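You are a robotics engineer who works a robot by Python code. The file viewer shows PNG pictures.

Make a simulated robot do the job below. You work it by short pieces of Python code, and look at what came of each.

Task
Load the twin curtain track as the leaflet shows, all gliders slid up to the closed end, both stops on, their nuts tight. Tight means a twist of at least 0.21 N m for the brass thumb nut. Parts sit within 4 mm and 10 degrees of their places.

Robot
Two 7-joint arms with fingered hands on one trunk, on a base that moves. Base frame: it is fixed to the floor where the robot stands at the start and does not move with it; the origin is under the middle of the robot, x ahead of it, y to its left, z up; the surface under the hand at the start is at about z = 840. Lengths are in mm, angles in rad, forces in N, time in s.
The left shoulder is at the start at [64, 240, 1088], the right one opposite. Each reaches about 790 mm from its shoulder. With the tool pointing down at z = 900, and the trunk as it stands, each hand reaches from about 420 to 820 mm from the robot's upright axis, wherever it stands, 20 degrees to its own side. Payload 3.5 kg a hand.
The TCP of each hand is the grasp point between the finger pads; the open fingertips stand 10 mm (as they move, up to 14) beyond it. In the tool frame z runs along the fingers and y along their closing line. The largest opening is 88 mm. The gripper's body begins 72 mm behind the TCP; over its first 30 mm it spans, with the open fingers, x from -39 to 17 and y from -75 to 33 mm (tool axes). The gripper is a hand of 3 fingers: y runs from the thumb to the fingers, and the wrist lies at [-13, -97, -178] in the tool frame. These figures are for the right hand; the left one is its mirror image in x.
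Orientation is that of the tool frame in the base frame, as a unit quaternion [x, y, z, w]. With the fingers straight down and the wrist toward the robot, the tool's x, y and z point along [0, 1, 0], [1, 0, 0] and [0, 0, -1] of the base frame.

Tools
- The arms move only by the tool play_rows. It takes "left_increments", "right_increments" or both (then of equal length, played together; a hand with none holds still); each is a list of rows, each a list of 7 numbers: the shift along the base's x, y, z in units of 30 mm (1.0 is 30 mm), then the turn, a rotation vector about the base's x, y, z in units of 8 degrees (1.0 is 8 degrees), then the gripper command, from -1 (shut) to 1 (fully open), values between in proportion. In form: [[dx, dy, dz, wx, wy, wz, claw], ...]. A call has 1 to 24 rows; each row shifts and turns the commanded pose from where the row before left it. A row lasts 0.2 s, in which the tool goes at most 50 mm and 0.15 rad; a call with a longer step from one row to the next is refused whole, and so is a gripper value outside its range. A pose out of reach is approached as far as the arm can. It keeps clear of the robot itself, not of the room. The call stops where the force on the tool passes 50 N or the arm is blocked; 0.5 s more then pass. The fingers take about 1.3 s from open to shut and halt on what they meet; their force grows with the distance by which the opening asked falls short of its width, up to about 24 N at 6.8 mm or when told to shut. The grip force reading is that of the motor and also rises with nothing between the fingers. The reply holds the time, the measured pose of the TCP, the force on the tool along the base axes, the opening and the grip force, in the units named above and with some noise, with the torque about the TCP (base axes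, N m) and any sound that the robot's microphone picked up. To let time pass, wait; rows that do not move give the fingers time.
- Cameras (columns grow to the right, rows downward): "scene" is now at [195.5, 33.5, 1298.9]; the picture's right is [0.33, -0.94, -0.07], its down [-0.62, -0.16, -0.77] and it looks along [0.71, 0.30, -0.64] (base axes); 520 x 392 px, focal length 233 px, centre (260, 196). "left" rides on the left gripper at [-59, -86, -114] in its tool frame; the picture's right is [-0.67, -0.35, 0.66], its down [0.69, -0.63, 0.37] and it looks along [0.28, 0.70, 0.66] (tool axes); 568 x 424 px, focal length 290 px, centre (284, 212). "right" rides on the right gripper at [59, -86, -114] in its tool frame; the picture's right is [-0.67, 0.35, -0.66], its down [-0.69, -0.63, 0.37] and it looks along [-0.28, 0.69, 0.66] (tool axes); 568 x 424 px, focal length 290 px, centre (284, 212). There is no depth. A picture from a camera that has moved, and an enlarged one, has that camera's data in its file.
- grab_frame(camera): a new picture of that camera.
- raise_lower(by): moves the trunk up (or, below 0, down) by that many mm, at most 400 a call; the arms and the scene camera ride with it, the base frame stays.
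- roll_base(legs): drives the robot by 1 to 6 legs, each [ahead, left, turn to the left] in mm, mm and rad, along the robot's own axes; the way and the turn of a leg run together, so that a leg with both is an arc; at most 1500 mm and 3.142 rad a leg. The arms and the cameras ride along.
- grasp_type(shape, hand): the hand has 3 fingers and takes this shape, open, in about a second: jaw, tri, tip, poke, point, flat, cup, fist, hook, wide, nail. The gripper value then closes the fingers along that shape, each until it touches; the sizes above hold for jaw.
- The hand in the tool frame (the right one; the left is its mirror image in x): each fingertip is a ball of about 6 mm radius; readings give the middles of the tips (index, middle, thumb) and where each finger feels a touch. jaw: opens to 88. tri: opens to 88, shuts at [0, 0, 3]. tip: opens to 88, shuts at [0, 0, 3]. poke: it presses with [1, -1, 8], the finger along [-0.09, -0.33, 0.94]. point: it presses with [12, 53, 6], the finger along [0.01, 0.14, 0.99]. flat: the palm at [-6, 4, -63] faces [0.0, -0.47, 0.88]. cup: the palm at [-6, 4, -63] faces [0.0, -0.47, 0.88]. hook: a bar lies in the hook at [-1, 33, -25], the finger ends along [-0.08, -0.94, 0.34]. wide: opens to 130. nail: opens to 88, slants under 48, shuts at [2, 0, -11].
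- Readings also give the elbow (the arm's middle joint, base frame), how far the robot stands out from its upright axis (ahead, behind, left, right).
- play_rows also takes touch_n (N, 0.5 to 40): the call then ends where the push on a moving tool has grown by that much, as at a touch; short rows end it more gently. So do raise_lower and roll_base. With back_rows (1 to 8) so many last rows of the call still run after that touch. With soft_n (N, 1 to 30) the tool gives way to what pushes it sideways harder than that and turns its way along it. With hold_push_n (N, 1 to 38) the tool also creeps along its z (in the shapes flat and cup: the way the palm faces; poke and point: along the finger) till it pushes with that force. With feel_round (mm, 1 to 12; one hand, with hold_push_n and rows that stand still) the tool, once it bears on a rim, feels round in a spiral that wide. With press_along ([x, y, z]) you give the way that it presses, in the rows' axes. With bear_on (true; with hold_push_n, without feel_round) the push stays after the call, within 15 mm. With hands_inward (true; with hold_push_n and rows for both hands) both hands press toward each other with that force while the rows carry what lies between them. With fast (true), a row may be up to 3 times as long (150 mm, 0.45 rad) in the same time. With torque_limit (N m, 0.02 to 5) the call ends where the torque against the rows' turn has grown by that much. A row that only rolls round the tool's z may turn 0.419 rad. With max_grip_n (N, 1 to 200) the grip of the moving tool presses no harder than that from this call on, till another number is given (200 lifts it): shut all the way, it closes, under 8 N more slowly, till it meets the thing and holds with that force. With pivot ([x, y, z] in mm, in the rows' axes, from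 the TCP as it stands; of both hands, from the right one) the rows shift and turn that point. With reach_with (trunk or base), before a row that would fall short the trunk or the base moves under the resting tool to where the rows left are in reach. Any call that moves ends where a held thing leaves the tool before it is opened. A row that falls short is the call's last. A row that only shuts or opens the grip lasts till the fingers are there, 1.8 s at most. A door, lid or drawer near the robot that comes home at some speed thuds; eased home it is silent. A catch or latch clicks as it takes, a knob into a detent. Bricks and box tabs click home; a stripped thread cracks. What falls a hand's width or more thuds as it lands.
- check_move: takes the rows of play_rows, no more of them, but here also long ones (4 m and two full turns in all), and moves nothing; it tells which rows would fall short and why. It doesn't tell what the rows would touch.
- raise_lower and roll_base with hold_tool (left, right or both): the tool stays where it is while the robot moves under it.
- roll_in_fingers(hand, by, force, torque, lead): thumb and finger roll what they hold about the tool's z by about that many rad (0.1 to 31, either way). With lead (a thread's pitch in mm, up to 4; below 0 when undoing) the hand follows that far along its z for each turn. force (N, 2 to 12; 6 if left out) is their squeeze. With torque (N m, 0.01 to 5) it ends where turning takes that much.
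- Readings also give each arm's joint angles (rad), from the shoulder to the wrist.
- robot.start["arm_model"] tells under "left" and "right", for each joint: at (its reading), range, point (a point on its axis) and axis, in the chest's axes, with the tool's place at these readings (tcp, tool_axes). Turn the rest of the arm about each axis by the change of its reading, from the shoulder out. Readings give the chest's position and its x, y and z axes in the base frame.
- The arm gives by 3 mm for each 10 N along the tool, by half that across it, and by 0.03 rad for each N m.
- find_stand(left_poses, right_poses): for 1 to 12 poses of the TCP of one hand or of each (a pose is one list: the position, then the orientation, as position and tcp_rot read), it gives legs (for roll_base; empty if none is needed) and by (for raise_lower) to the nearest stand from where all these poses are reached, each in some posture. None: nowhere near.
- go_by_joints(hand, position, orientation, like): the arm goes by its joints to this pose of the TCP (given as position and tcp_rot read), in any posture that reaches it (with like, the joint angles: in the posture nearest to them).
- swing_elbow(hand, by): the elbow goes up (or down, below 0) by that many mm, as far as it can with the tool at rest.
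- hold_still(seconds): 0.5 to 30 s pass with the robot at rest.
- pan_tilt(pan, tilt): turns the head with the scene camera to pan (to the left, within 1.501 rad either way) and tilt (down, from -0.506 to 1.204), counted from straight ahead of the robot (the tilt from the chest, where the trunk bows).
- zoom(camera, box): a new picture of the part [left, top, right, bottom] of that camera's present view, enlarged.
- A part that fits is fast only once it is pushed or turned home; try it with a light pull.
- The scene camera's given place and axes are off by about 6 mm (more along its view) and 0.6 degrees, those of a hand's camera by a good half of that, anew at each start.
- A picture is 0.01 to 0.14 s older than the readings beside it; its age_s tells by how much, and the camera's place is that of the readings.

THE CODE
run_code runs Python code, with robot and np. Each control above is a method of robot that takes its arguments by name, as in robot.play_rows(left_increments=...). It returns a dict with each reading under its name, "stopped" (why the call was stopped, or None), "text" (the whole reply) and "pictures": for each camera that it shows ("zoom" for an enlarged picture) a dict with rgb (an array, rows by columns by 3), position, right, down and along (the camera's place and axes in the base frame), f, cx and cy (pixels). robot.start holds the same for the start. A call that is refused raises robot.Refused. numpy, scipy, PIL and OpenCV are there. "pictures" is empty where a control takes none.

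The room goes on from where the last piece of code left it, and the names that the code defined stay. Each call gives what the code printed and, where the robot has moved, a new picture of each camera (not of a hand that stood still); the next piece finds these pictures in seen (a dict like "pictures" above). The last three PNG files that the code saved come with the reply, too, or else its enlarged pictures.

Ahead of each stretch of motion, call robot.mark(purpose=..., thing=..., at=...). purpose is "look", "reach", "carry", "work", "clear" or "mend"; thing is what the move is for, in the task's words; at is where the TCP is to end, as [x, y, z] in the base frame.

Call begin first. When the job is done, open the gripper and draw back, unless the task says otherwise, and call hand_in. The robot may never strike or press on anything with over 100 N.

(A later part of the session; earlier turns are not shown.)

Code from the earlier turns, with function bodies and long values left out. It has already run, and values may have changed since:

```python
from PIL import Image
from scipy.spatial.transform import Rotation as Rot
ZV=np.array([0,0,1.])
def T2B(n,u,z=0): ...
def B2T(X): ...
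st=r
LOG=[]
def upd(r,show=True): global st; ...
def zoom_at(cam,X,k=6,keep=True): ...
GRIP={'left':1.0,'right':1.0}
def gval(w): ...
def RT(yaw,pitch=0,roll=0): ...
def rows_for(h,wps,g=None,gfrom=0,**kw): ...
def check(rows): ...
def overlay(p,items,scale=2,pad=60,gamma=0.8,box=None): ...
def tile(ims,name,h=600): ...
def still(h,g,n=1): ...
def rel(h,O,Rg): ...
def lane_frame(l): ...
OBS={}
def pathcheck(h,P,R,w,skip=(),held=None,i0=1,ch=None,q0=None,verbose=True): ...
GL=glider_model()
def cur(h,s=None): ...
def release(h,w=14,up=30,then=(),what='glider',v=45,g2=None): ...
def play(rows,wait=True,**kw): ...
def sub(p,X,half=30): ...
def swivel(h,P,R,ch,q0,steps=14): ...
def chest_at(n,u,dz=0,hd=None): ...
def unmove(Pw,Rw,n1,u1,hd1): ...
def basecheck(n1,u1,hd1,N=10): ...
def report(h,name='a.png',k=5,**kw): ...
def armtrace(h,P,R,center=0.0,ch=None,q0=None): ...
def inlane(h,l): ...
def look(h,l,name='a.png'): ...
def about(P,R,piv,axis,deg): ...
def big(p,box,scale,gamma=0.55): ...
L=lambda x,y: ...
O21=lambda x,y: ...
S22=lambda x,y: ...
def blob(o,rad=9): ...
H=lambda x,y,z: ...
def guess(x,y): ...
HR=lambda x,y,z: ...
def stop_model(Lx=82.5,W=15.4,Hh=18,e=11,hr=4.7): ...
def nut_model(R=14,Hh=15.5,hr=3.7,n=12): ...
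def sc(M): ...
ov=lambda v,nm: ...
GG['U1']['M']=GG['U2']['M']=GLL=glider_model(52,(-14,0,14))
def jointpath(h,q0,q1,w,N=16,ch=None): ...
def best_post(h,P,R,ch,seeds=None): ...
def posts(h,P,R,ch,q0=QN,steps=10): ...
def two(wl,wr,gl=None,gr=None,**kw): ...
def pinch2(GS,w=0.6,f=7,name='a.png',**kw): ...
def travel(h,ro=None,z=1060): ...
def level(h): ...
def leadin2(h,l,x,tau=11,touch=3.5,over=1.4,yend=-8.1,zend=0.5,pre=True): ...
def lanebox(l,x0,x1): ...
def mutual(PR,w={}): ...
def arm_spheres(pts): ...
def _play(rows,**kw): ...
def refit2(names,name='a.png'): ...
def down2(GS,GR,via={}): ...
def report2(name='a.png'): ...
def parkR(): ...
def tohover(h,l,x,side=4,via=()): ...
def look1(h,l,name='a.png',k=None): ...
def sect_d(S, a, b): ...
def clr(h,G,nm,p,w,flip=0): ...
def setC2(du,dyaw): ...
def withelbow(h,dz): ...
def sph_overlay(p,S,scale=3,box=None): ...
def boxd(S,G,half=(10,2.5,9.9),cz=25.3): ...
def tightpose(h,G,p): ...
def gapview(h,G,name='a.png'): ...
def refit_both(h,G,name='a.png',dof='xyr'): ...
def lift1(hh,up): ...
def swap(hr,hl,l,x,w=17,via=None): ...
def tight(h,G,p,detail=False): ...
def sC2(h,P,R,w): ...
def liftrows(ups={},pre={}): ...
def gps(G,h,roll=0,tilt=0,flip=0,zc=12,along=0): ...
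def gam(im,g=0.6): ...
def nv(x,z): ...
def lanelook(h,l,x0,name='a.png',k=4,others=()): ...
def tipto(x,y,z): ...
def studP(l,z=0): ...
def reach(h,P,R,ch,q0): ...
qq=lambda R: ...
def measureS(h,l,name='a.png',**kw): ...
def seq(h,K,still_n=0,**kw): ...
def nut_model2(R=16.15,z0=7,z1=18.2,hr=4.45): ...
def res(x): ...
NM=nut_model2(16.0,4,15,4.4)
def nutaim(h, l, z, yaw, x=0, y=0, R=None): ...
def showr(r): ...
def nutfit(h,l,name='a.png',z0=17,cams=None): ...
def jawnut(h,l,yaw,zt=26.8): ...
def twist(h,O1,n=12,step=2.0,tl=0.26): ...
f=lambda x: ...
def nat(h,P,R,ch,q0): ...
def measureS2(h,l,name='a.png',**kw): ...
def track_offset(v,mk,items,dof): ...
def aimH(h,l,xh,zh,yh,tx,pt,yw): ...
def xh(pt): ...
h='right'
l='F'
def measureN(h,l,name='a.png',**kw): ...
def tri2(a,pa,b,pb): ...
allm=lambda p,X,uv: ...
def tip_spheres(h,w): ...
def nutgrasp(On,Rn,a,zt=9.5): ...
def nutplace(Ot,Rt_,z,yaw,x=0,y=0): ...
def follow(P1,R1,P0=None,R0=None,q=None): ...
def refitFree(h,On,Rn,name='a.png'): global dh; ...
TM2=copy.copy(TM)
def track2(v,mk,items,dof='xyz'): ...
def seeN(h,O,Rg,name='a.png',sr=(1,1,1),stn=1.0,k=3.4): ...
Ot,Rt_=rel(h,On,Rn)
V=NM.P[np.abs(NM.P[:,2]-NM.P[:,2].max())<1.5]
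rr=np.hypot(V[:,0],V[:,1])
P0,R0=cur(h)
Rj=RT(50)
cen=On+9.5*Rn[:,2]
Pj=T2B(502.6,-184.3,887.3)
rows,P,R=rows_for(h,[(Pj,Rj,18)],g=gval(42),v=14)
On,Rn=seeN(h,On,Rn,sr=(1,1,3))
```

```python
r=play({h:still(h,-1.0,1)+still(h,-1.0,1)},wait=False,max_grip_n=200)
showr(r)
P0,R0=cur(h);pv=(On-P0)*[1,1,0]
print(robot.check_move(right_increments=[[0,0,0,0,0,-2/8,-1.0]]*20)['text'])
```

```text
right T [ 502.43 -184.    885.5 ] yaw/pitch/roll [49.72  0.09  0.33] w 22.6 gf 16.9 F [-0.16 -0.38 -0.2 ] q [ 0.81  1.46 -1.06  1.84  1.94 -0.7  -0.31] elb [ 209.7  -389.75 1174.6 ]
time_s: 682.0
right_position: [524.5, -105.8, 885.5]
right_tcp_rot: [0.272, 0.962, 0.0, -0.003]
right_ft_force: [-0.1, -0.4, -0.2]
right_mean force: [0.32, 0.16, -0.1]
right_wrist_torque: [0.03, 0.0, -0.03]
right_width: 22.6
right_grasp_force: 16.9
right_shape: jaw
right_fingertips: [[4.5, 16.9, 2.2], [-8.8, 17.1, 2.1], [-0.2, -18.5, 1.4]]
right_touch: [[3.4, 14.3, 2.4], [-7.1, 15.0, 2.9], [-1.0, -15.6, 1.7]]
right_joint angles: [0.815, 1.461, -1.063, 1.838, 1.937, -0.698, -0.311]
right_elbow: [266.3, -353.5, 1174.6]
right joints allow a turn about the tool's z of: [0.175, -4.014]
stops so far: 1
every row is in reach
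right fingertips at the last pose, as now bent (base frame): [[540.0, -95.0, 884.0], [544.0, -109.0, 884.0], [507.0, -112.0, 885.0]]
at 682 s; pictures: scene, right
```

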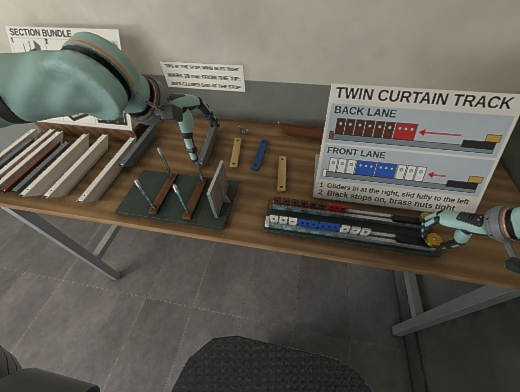

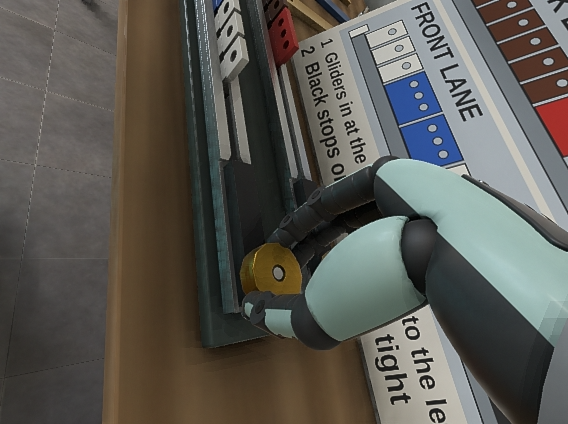

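```python
P0,R0=cur(h)
Ps=np.array([P0]*5);Rs=Rot.from_matrix([RT(50-10*i) for i in range(5)])
pathcheck(h,Ps,Rs,32,skip=('studF',))
robot.mark(purpose='work',thing='brass thumb nut of the front stop (tighten)',at=[float(v) for v in P0])
r=twist(h,On,n=18,step=2.0,tl=0.26)
showr(r)
```

```text
4 rows | hand stopF:5@1 nutB:5@4 trackF:10@1 studB:16@4 stopB:21@4 | arm sidewall:54@3 studF:155@1 | held  | margin 0.45 ik err 0.0
STOPPED: stopped in row 13 (right hand): the torque grew by the amount asked; the commanded pose is now the measured one
right T [ 503.95 -184.03  887.  ] yaw/pitch/roll [26.68  0.06  0.36] w 20.9 gf 23.8 F [ 1.08 -2.19  0.7 ] q [ 0.79  1.49 -1.07  1.99  1.29 -0.67  0.61] elb [ 203.18 -391.38 1181.2 ]
stopped: stopped in row 13 (right hand): the torque grew by the amount asked; the commanded pose is now the measured one
torque [-0.01, 0.03, 0.29] F [1.4, -2.0, 0.7] tips [[6.2, 16.9, 3.5], [-9.4, 16.1, 2.4], [-0.2, -18.5, 1.4]] [[5.0, 14.0, 2.7], [-6.8, 13.1, 3.1], [0.2, -14.7, 2.0]]
time_s: 687.5
right_position: [526.0, -105.6, 887.0]
right_tcp_rot: [0.459, 0.889, 0.001, -0.003]
right_ft_force: [1.4, -2.0, 0.7]
right_wrist_torque: [-0.01, 0.03, 0.29]
right_width: 20.9
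right_grasp_force: 23.8
right_shape: jaw
right_fingertips: [[6.2, 16.9, 3.5], [-9.4, 16.1, 2.4], [-0.2, -18.5, 1.4]]
right_touch: [[5.0, 14.0, 2.7], [-6.8, 13.1, 3.1], [0.2, -14.7, 2.0]]
right_joint angles: [0.794, 1.491, -1.075, 1.991, 1.29, -0.668, 0.606]
right_elbow: [260.1, -356.1, 1181.2]
right joints allow a turn about the tool's z of: [1.571, 0.0]
stops so far: 1
stopped in row 13 (right hand): the torque grew by the amount asked; the commanded pose is now the measured one
at 687 s; pictures: scene, right
```

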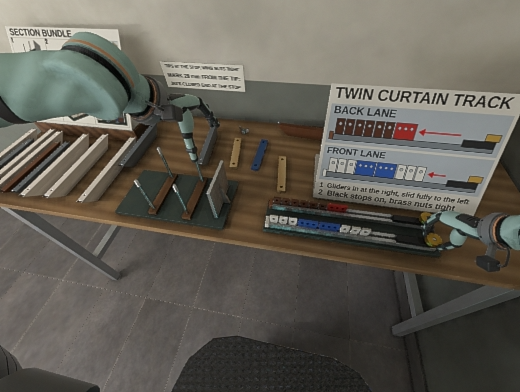

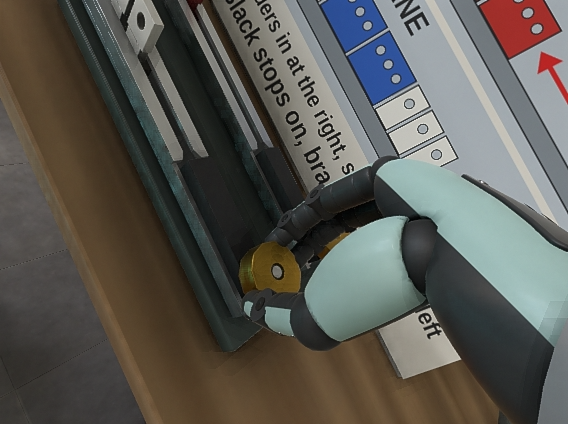

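```python
for i in range(2):
    r=upd(robot.hold_still(seconds=0.5));print(r['right_wrist_torque'],r['right_ft_force'],r.get('right_touch'),r.get('sound'))
O2,R2=seeN(h,On,Rot.from_euler('z',-np.radians(15)).as_matrix()@Rn,sr=(1,1,10))
print('turn',np.degrees(Rot.from_matrix(R2@Rn.T).as_rotvec()))
Pp,Rp=parkR();print(B2T(Pp))
P0,R0=cur(h)
for tgt,yaw in ((T2B(490,-190,1040),30),(T2B(470,-170,1080),25),(T2B(500,-160,1100),20)):
    rows,P,R=release(h,w=44,up=32,then=[(tgt,RT(yaw,-8,0),30)],g2=1.0)
    pathcheck(h,P,R,60,skip=('studF',),i0=2);print(check({h:rows}))
```

```text
[0.04, -0.02, 0.27] [2.0, -2.2, -0.1] [[4.9, 14.8, 3.8], [-7.1, 12.7, 2.8], [1.4, -16.1, 2.1]] None
[-0.01, -0.02, 0.26] [0.6, -2.4, 0.6] [[4.9, 14.1, 2.6], [-7.0, 13.1, 2.8], [1.1, -16.3, 1.8]] None
scores [64, 63, 62, 62, 62, 62, 61]
track [ 0.37  2.61 -0.25] [0.15 0.09 0.  ] | nut base from stud foot [ 0.02 -0.76 17.33] axis [0.01 0.01 1.  ]
nut centre in tool [ 0.66 -1.01  5.12] tips in nut [[18.7, -1.7, 11.1], [12.0, -15.8, 12.0], [-16.5, 5.8, 13.3]]
turn [ -0.22  -0.22 -16.28]
[ 660.31 -122.33 1150.  ]
8 rows | hand nutB:-0@2 studB:10@2 stopB:17@2 trackB:19@2 stopF:21@2 | arm sidewall:46@6 studF:160@2 | held  | margin 0.35 ik err 0.0
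every row is in reach
right fingertips at the last pose, as now bent (base frame): [[523.0, -98.0, 1039.0], [531.0, -110.0, 1039.0], [499.0, -125.0, 1035.0]]
10 rows | hand nutB:-1@2 studB:10@2 stopB:16@2 trackB:19@2 stopF:21@2 | arm sidewall:47@7 studF:159@2 | held  | margin 0.22 ik err 0.0
every row is in reach
right fingertips at the last pose, as now bent (base frame): [[501.0, -82.0, 1079.0], [509.0, -96.0, 1079.0], [475.0, -107.0, 1075.0]]
10 rows | hand nutB:-0@2 studB:10@2 stopB:17@2 trackB:19@2 stopF:21@2 | arm sidewall:49@6 studF:160@2 | held  | margin 0.29 ik err 0.0
every row is in reach
right fingertips at the last pose, as now bent (base frame): [[531.0, -69.0, 1099.0], [537.0, -83.0, 1099.0], [502.0, -91.0, 1095.0]]
at 688 s; pictures: scene, a.png, b.png
```

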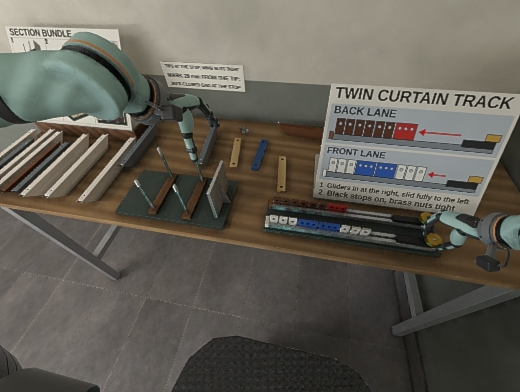

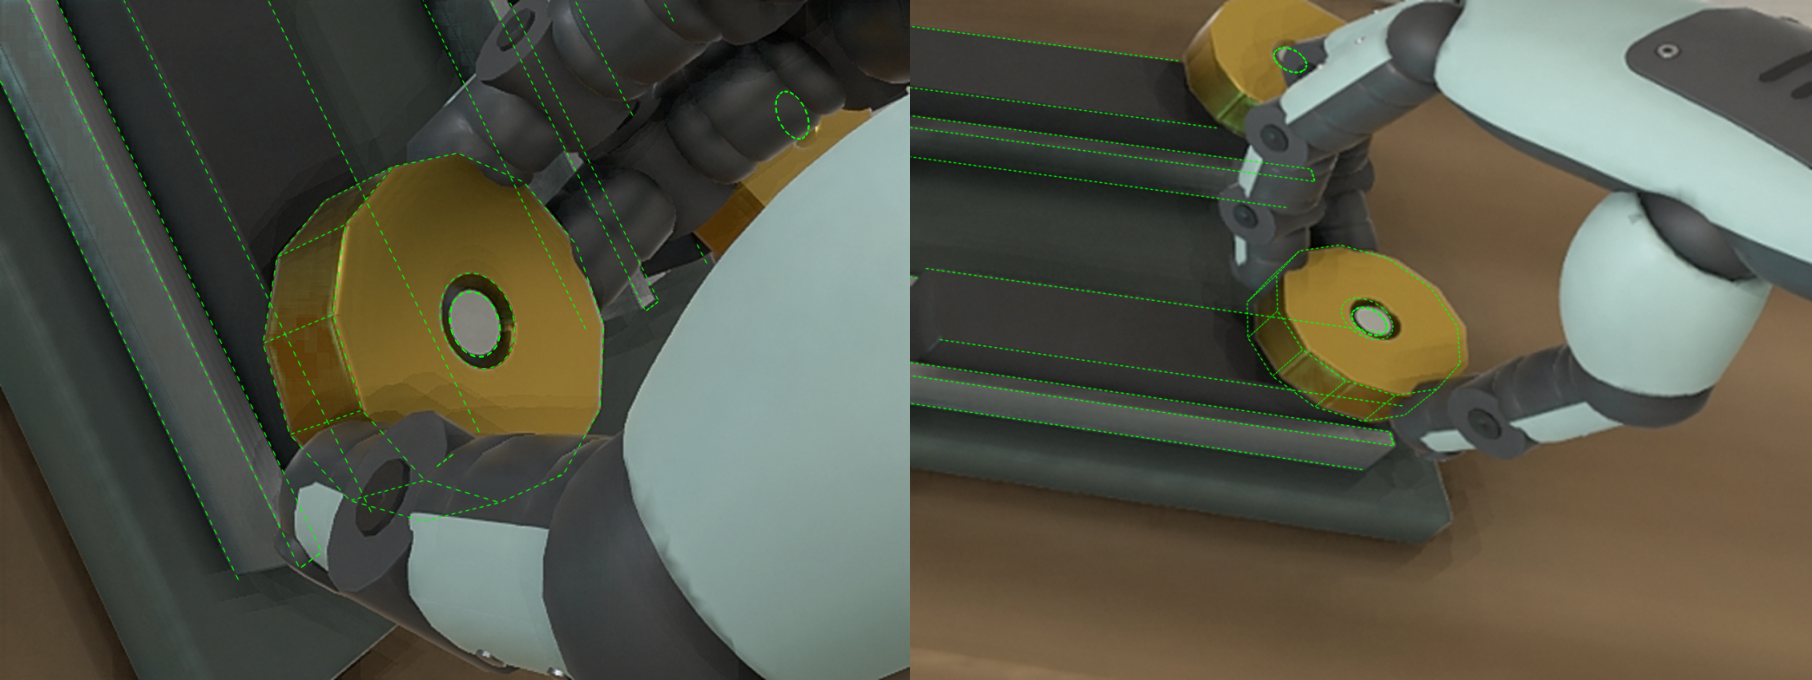

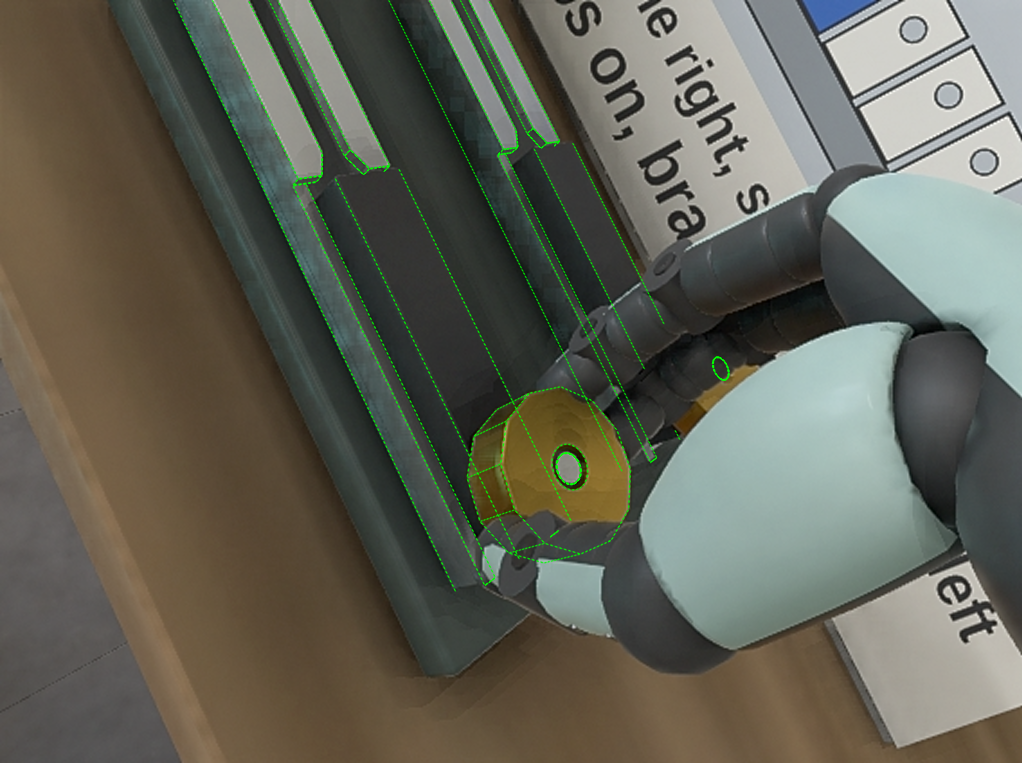

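```python
tgt=T2B(490,-175,1080)
rows,P,R=release(h,w=40,up=34,then=[(tgt,RT(27,-8,0),30)],g2=1.0)
pathcheck(h,P,R,40,skip=('studF',),i0=1);pathcheck(h,P,R,88,skip=('studF',),i0=5,verbose=True)
print(np.round(rows,2));print(check({h:rows}))
robot.mark(purpose='clear',thing='brass thumb nut of the front stop',at=[float(v) for v in tgt])
r=play({h:rows})
showr(st)
```

```text
10 rows | hand nutB:2@1 stopF:12@1 studB:13@1 trackF:14@1 stopB:19@1 | arm sidewall:48@7 studF:156@1 | held  | margin 0.31 ik err 0.0
10 rows | hand nutB:50@5 studB:52@5 stopB:66@5 trackB:72@5 stopF:72@5 | arm sidewall:48@7 studF:209@5 | held  | margin 0.31 ik err 0.0
[[ 0.    0.    0.    0.    0.    0.   -0.09]
 [ 0.   -0.    0.27  0.    0.    0.   -0.09]
 [ 0.    0.    0.54  0.    0.    0.   -0.09]
 [-0.04  0.02  0.69  0.04 -0.06  0.   -0.09]
 [-0.09  0.04  0.9   0.09 -0.14  0.01 -0.09]
 [-0.09  0.04  0.9   0.09 -0.14  0.01  1.  ]
 [-0.09  0.04  0.9   0.09 -0.14  0.01  1.  ]
 [-0.09  0.04  0.9   0.09 -0.14  0.01  1.  ]
 [-0.09  0.04  0.9   0.09 -0.14  0.01  1.  ]
 [-0.04  0.02  0.45  0.05 -0.07  0.    1.  ]]
every row is in reach
right fingertips at the last pose, as now bent (base frame): [[521.0, -84.0, 1079.0], [529.0, -96.0, 1079.0], [496.0, -109.0, 1075.0]]
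right T [ 491.33 -174.61 1080.8 ] yaw/pitch/roll [26.88 -7.8  -0.12] w 86.9 gf 0.2 F [ 0.74  0.19 -0.5 ] q [ 1.02  1.85 -0.87  2.2   1.8  -0.78  0.52] elb [ 146.   -392.84 1276.4 ]
  off aim [-1.12  0.18  0.68]
time_s: 691.8
right_position: [512.1, -98.2, 1080.8]
right_tcp_rot: [0.456, 0.887, 0.06, 0.032]
right_ft_force: [0.7, 0.3, -0.5]
right_wrist_torque: [0.01, 0.02, -0.04]
right_width: 86.9
right_grasp_force: 0.2
right_shape: jaw
right_fingertips: [[5.5, 47.1, 3.2], [-9.4, 50.3, 2.8], [0.2, -51.5, 0.2]]
right_joint angles: [1.016, 1.847, -0.874, 2.204, 1.799, -0.78, 0.515]
right_elbow: [203.8, -366.2, 1276.4]
right joints allow a turn about the tool's z of: [1.571, -1.571]
stops so far: 1
at 692 s; pictures: scene, right
```

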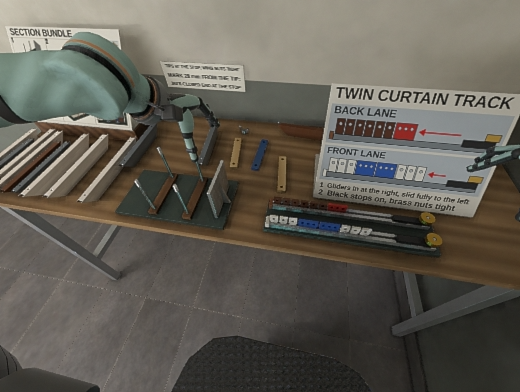

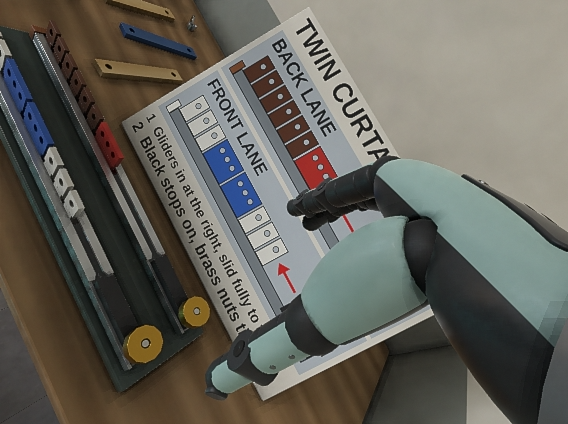

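```python
def zz(cam,box): return robot.zoom(camera=cam,box=box)['pictures']['zoom']['rgb']
a=zz('scene',[255,180,355,255]);b=zz('scene',[350,190,450,265]);c=zz('scene',[310,75,520,233])
Image.fromarray(np.hstack([np.array(Image.fromarray(x).resize((900,678),Image.LANCZOS)) for x in (a,b)])).save('a.png')
Image.fromarray(c).resize((1040,784),Image.LANCZOS).save('b.png')
d=zz('right',[0,10,230,230]);e=zz('right',[60,230,250,400])
Image.fromarray(np.hstack([np.array(Image.fromarray(x).resize((int(760*x.shape[1]/x.shape[0]),760),Image.LANCZOS)) for x in (d,e)])).save('c.png')
```

```text
at 692 s; pictures: a.png, b.png
```

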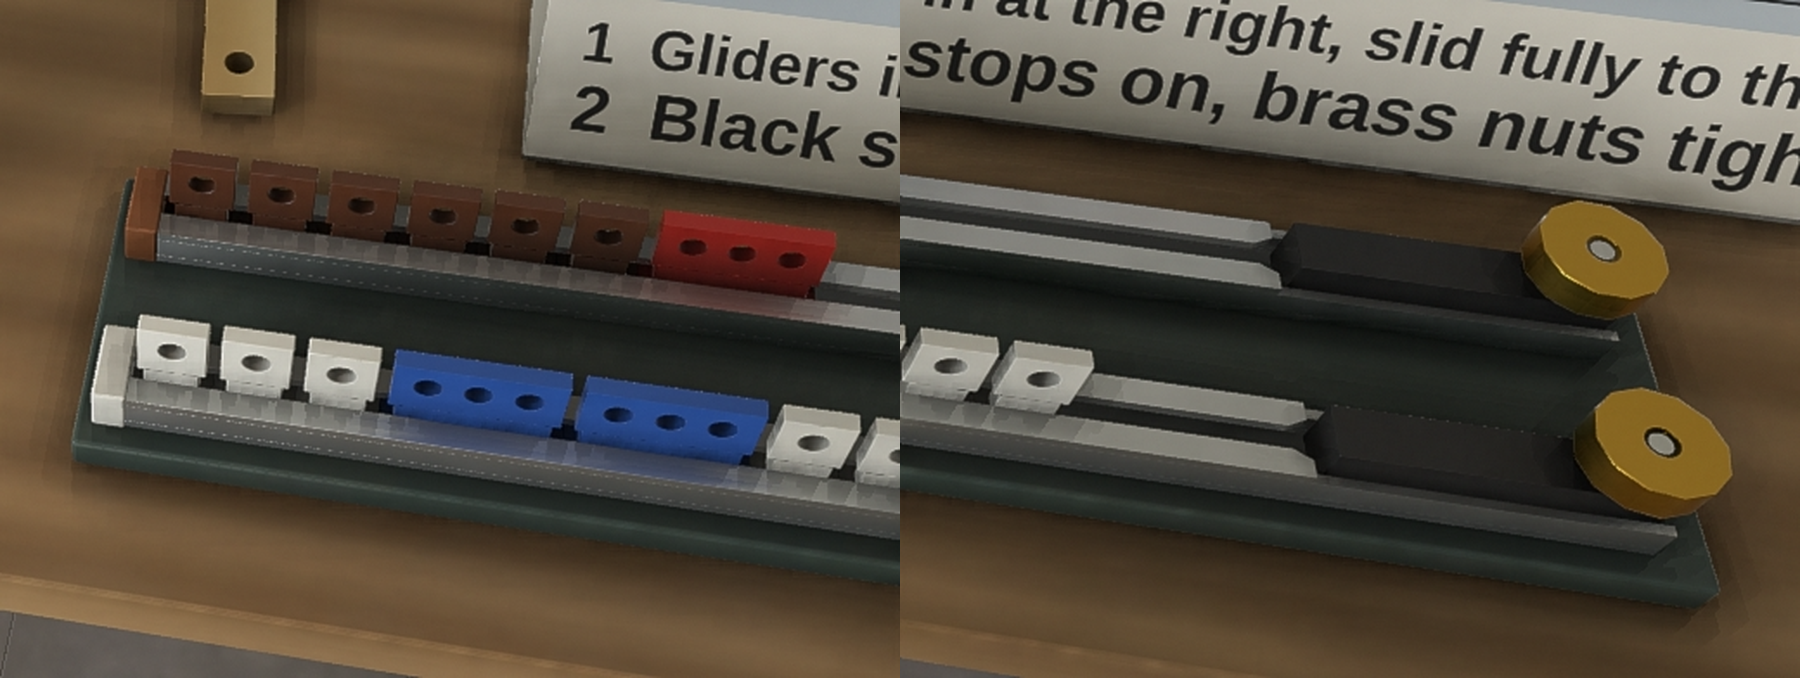

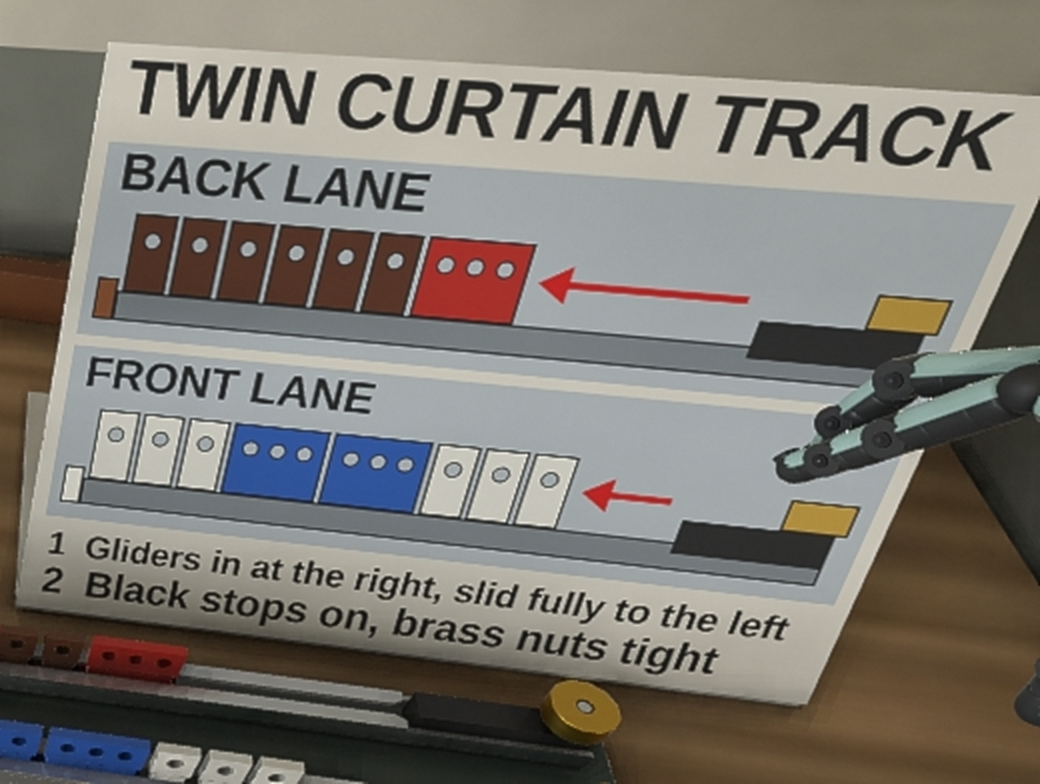

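```python
for nm in ('GL','GLL'):
    M=globals()[nm];print(nm,M.P.min(0),M.P.max(0))
OF,RF=lane_frame('F');OB,RB=lane_frame('B')
z1=zoom_at('scene',OF+RF@np.array([240,-30,25]),k=5.5);z2=zoom_at('scene',OF+RF@np.array([110,-30,25]),k=5.5)
res={}
for ln,(O_,R_),seqs in (('F',(OF,RF),'sssLLsss'),('B',(OB,RB),'ssssssL')):
    x=309.;out=[]
    for c_ in seqs:
        M=GL if c_=='s' else GLL;Lx=M.P[:,0].max()-M.P[:,0].min()
        xc=x-M.P[:,0].max();out.append((M,O_+R_@np.array([xc,0,0]),R_));x-=Lx
    res[ln]=out;print(ln,'heel',x)
tile([overlay(z,res['F']+res['B']+[(TM2,OF,RF)],scale=2,box=[0,0,520,392]) for z in (z1,z2)],'a.png',700)
s0=robot.start['pictures']['scene']['rgb'];s1=robot.grab_frame(camera='scene')['pictures']['scene']['rgb']
Image.fromarray(np.hstack([s0,s1])).resize((1872,706),Image.LANCZOS).save('b.png')
```

```text
GL [-12.  -8.   0.] [12.   8.  35.2]
GLL [-26.  -8.   0.] [26.   8.  35.2]
F heel 61.0
B heel 113.0
at 692 s; pictures: a.png, b.png
```

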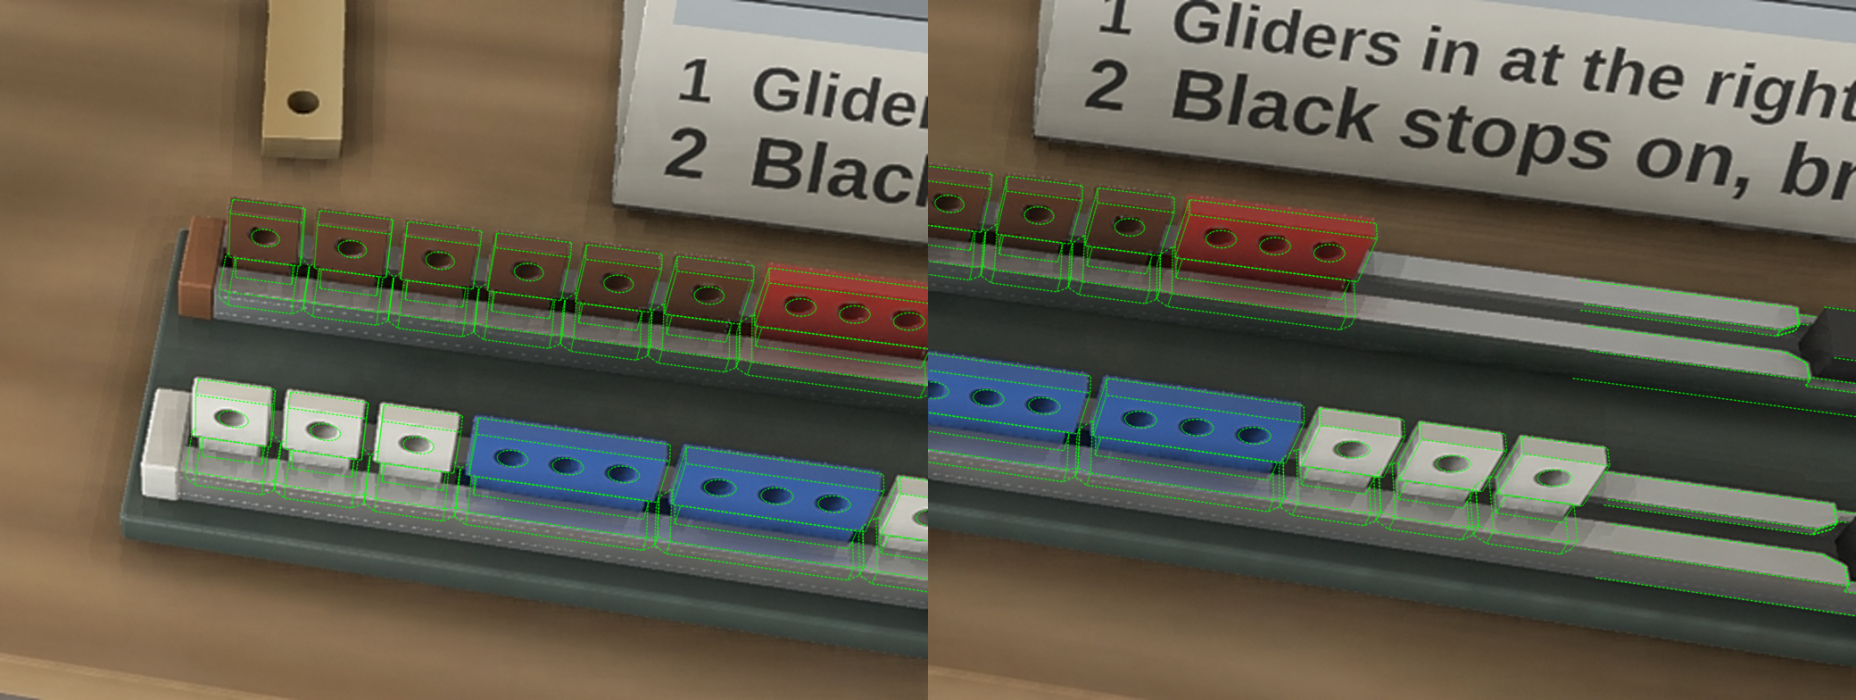

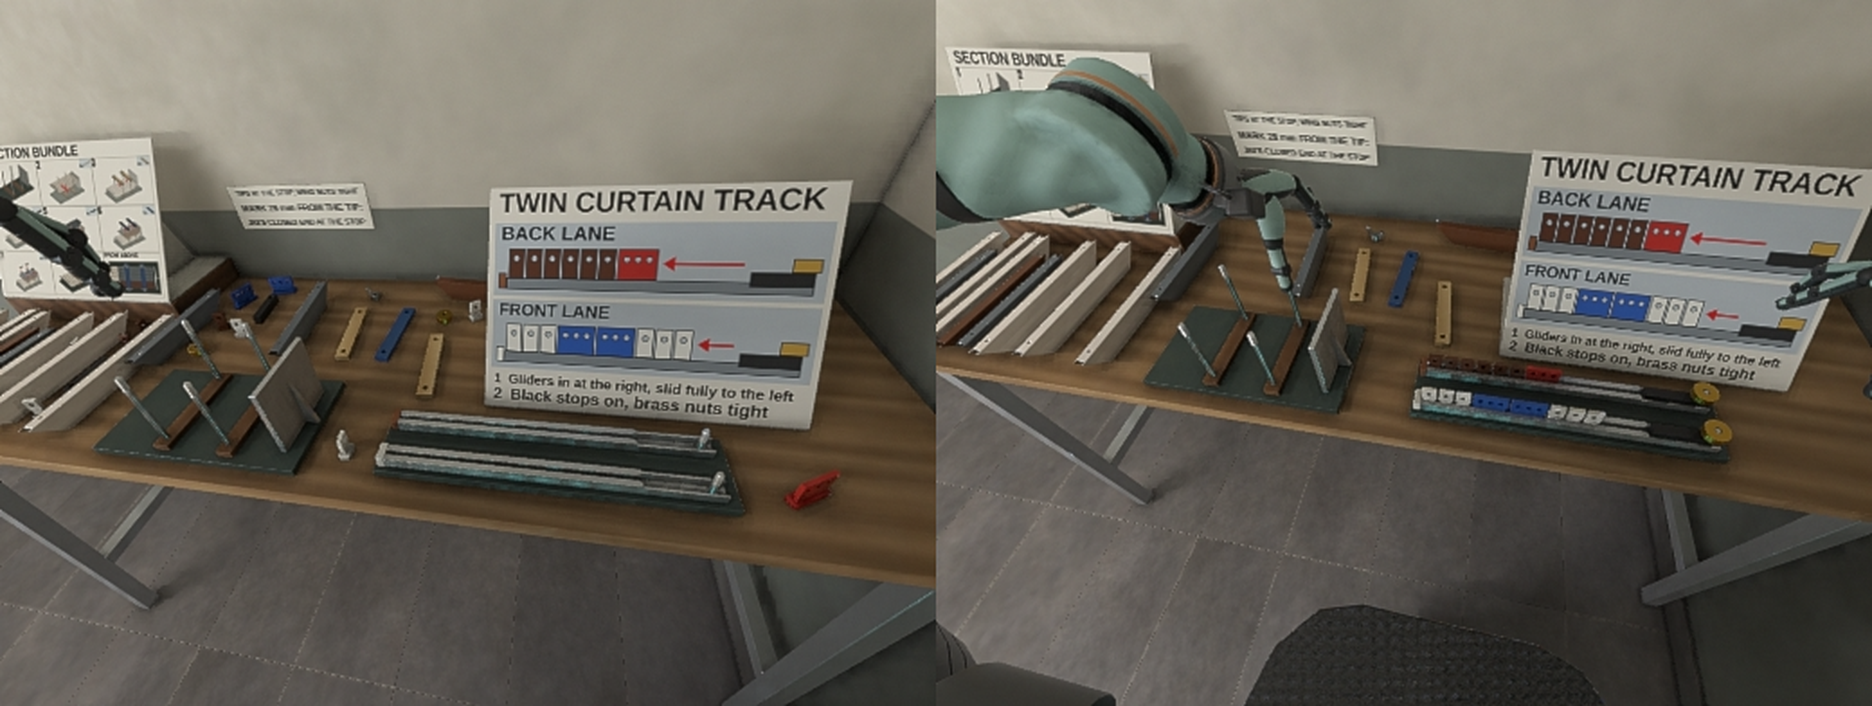

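Request:
hand_in()

```text
Handed in.
```

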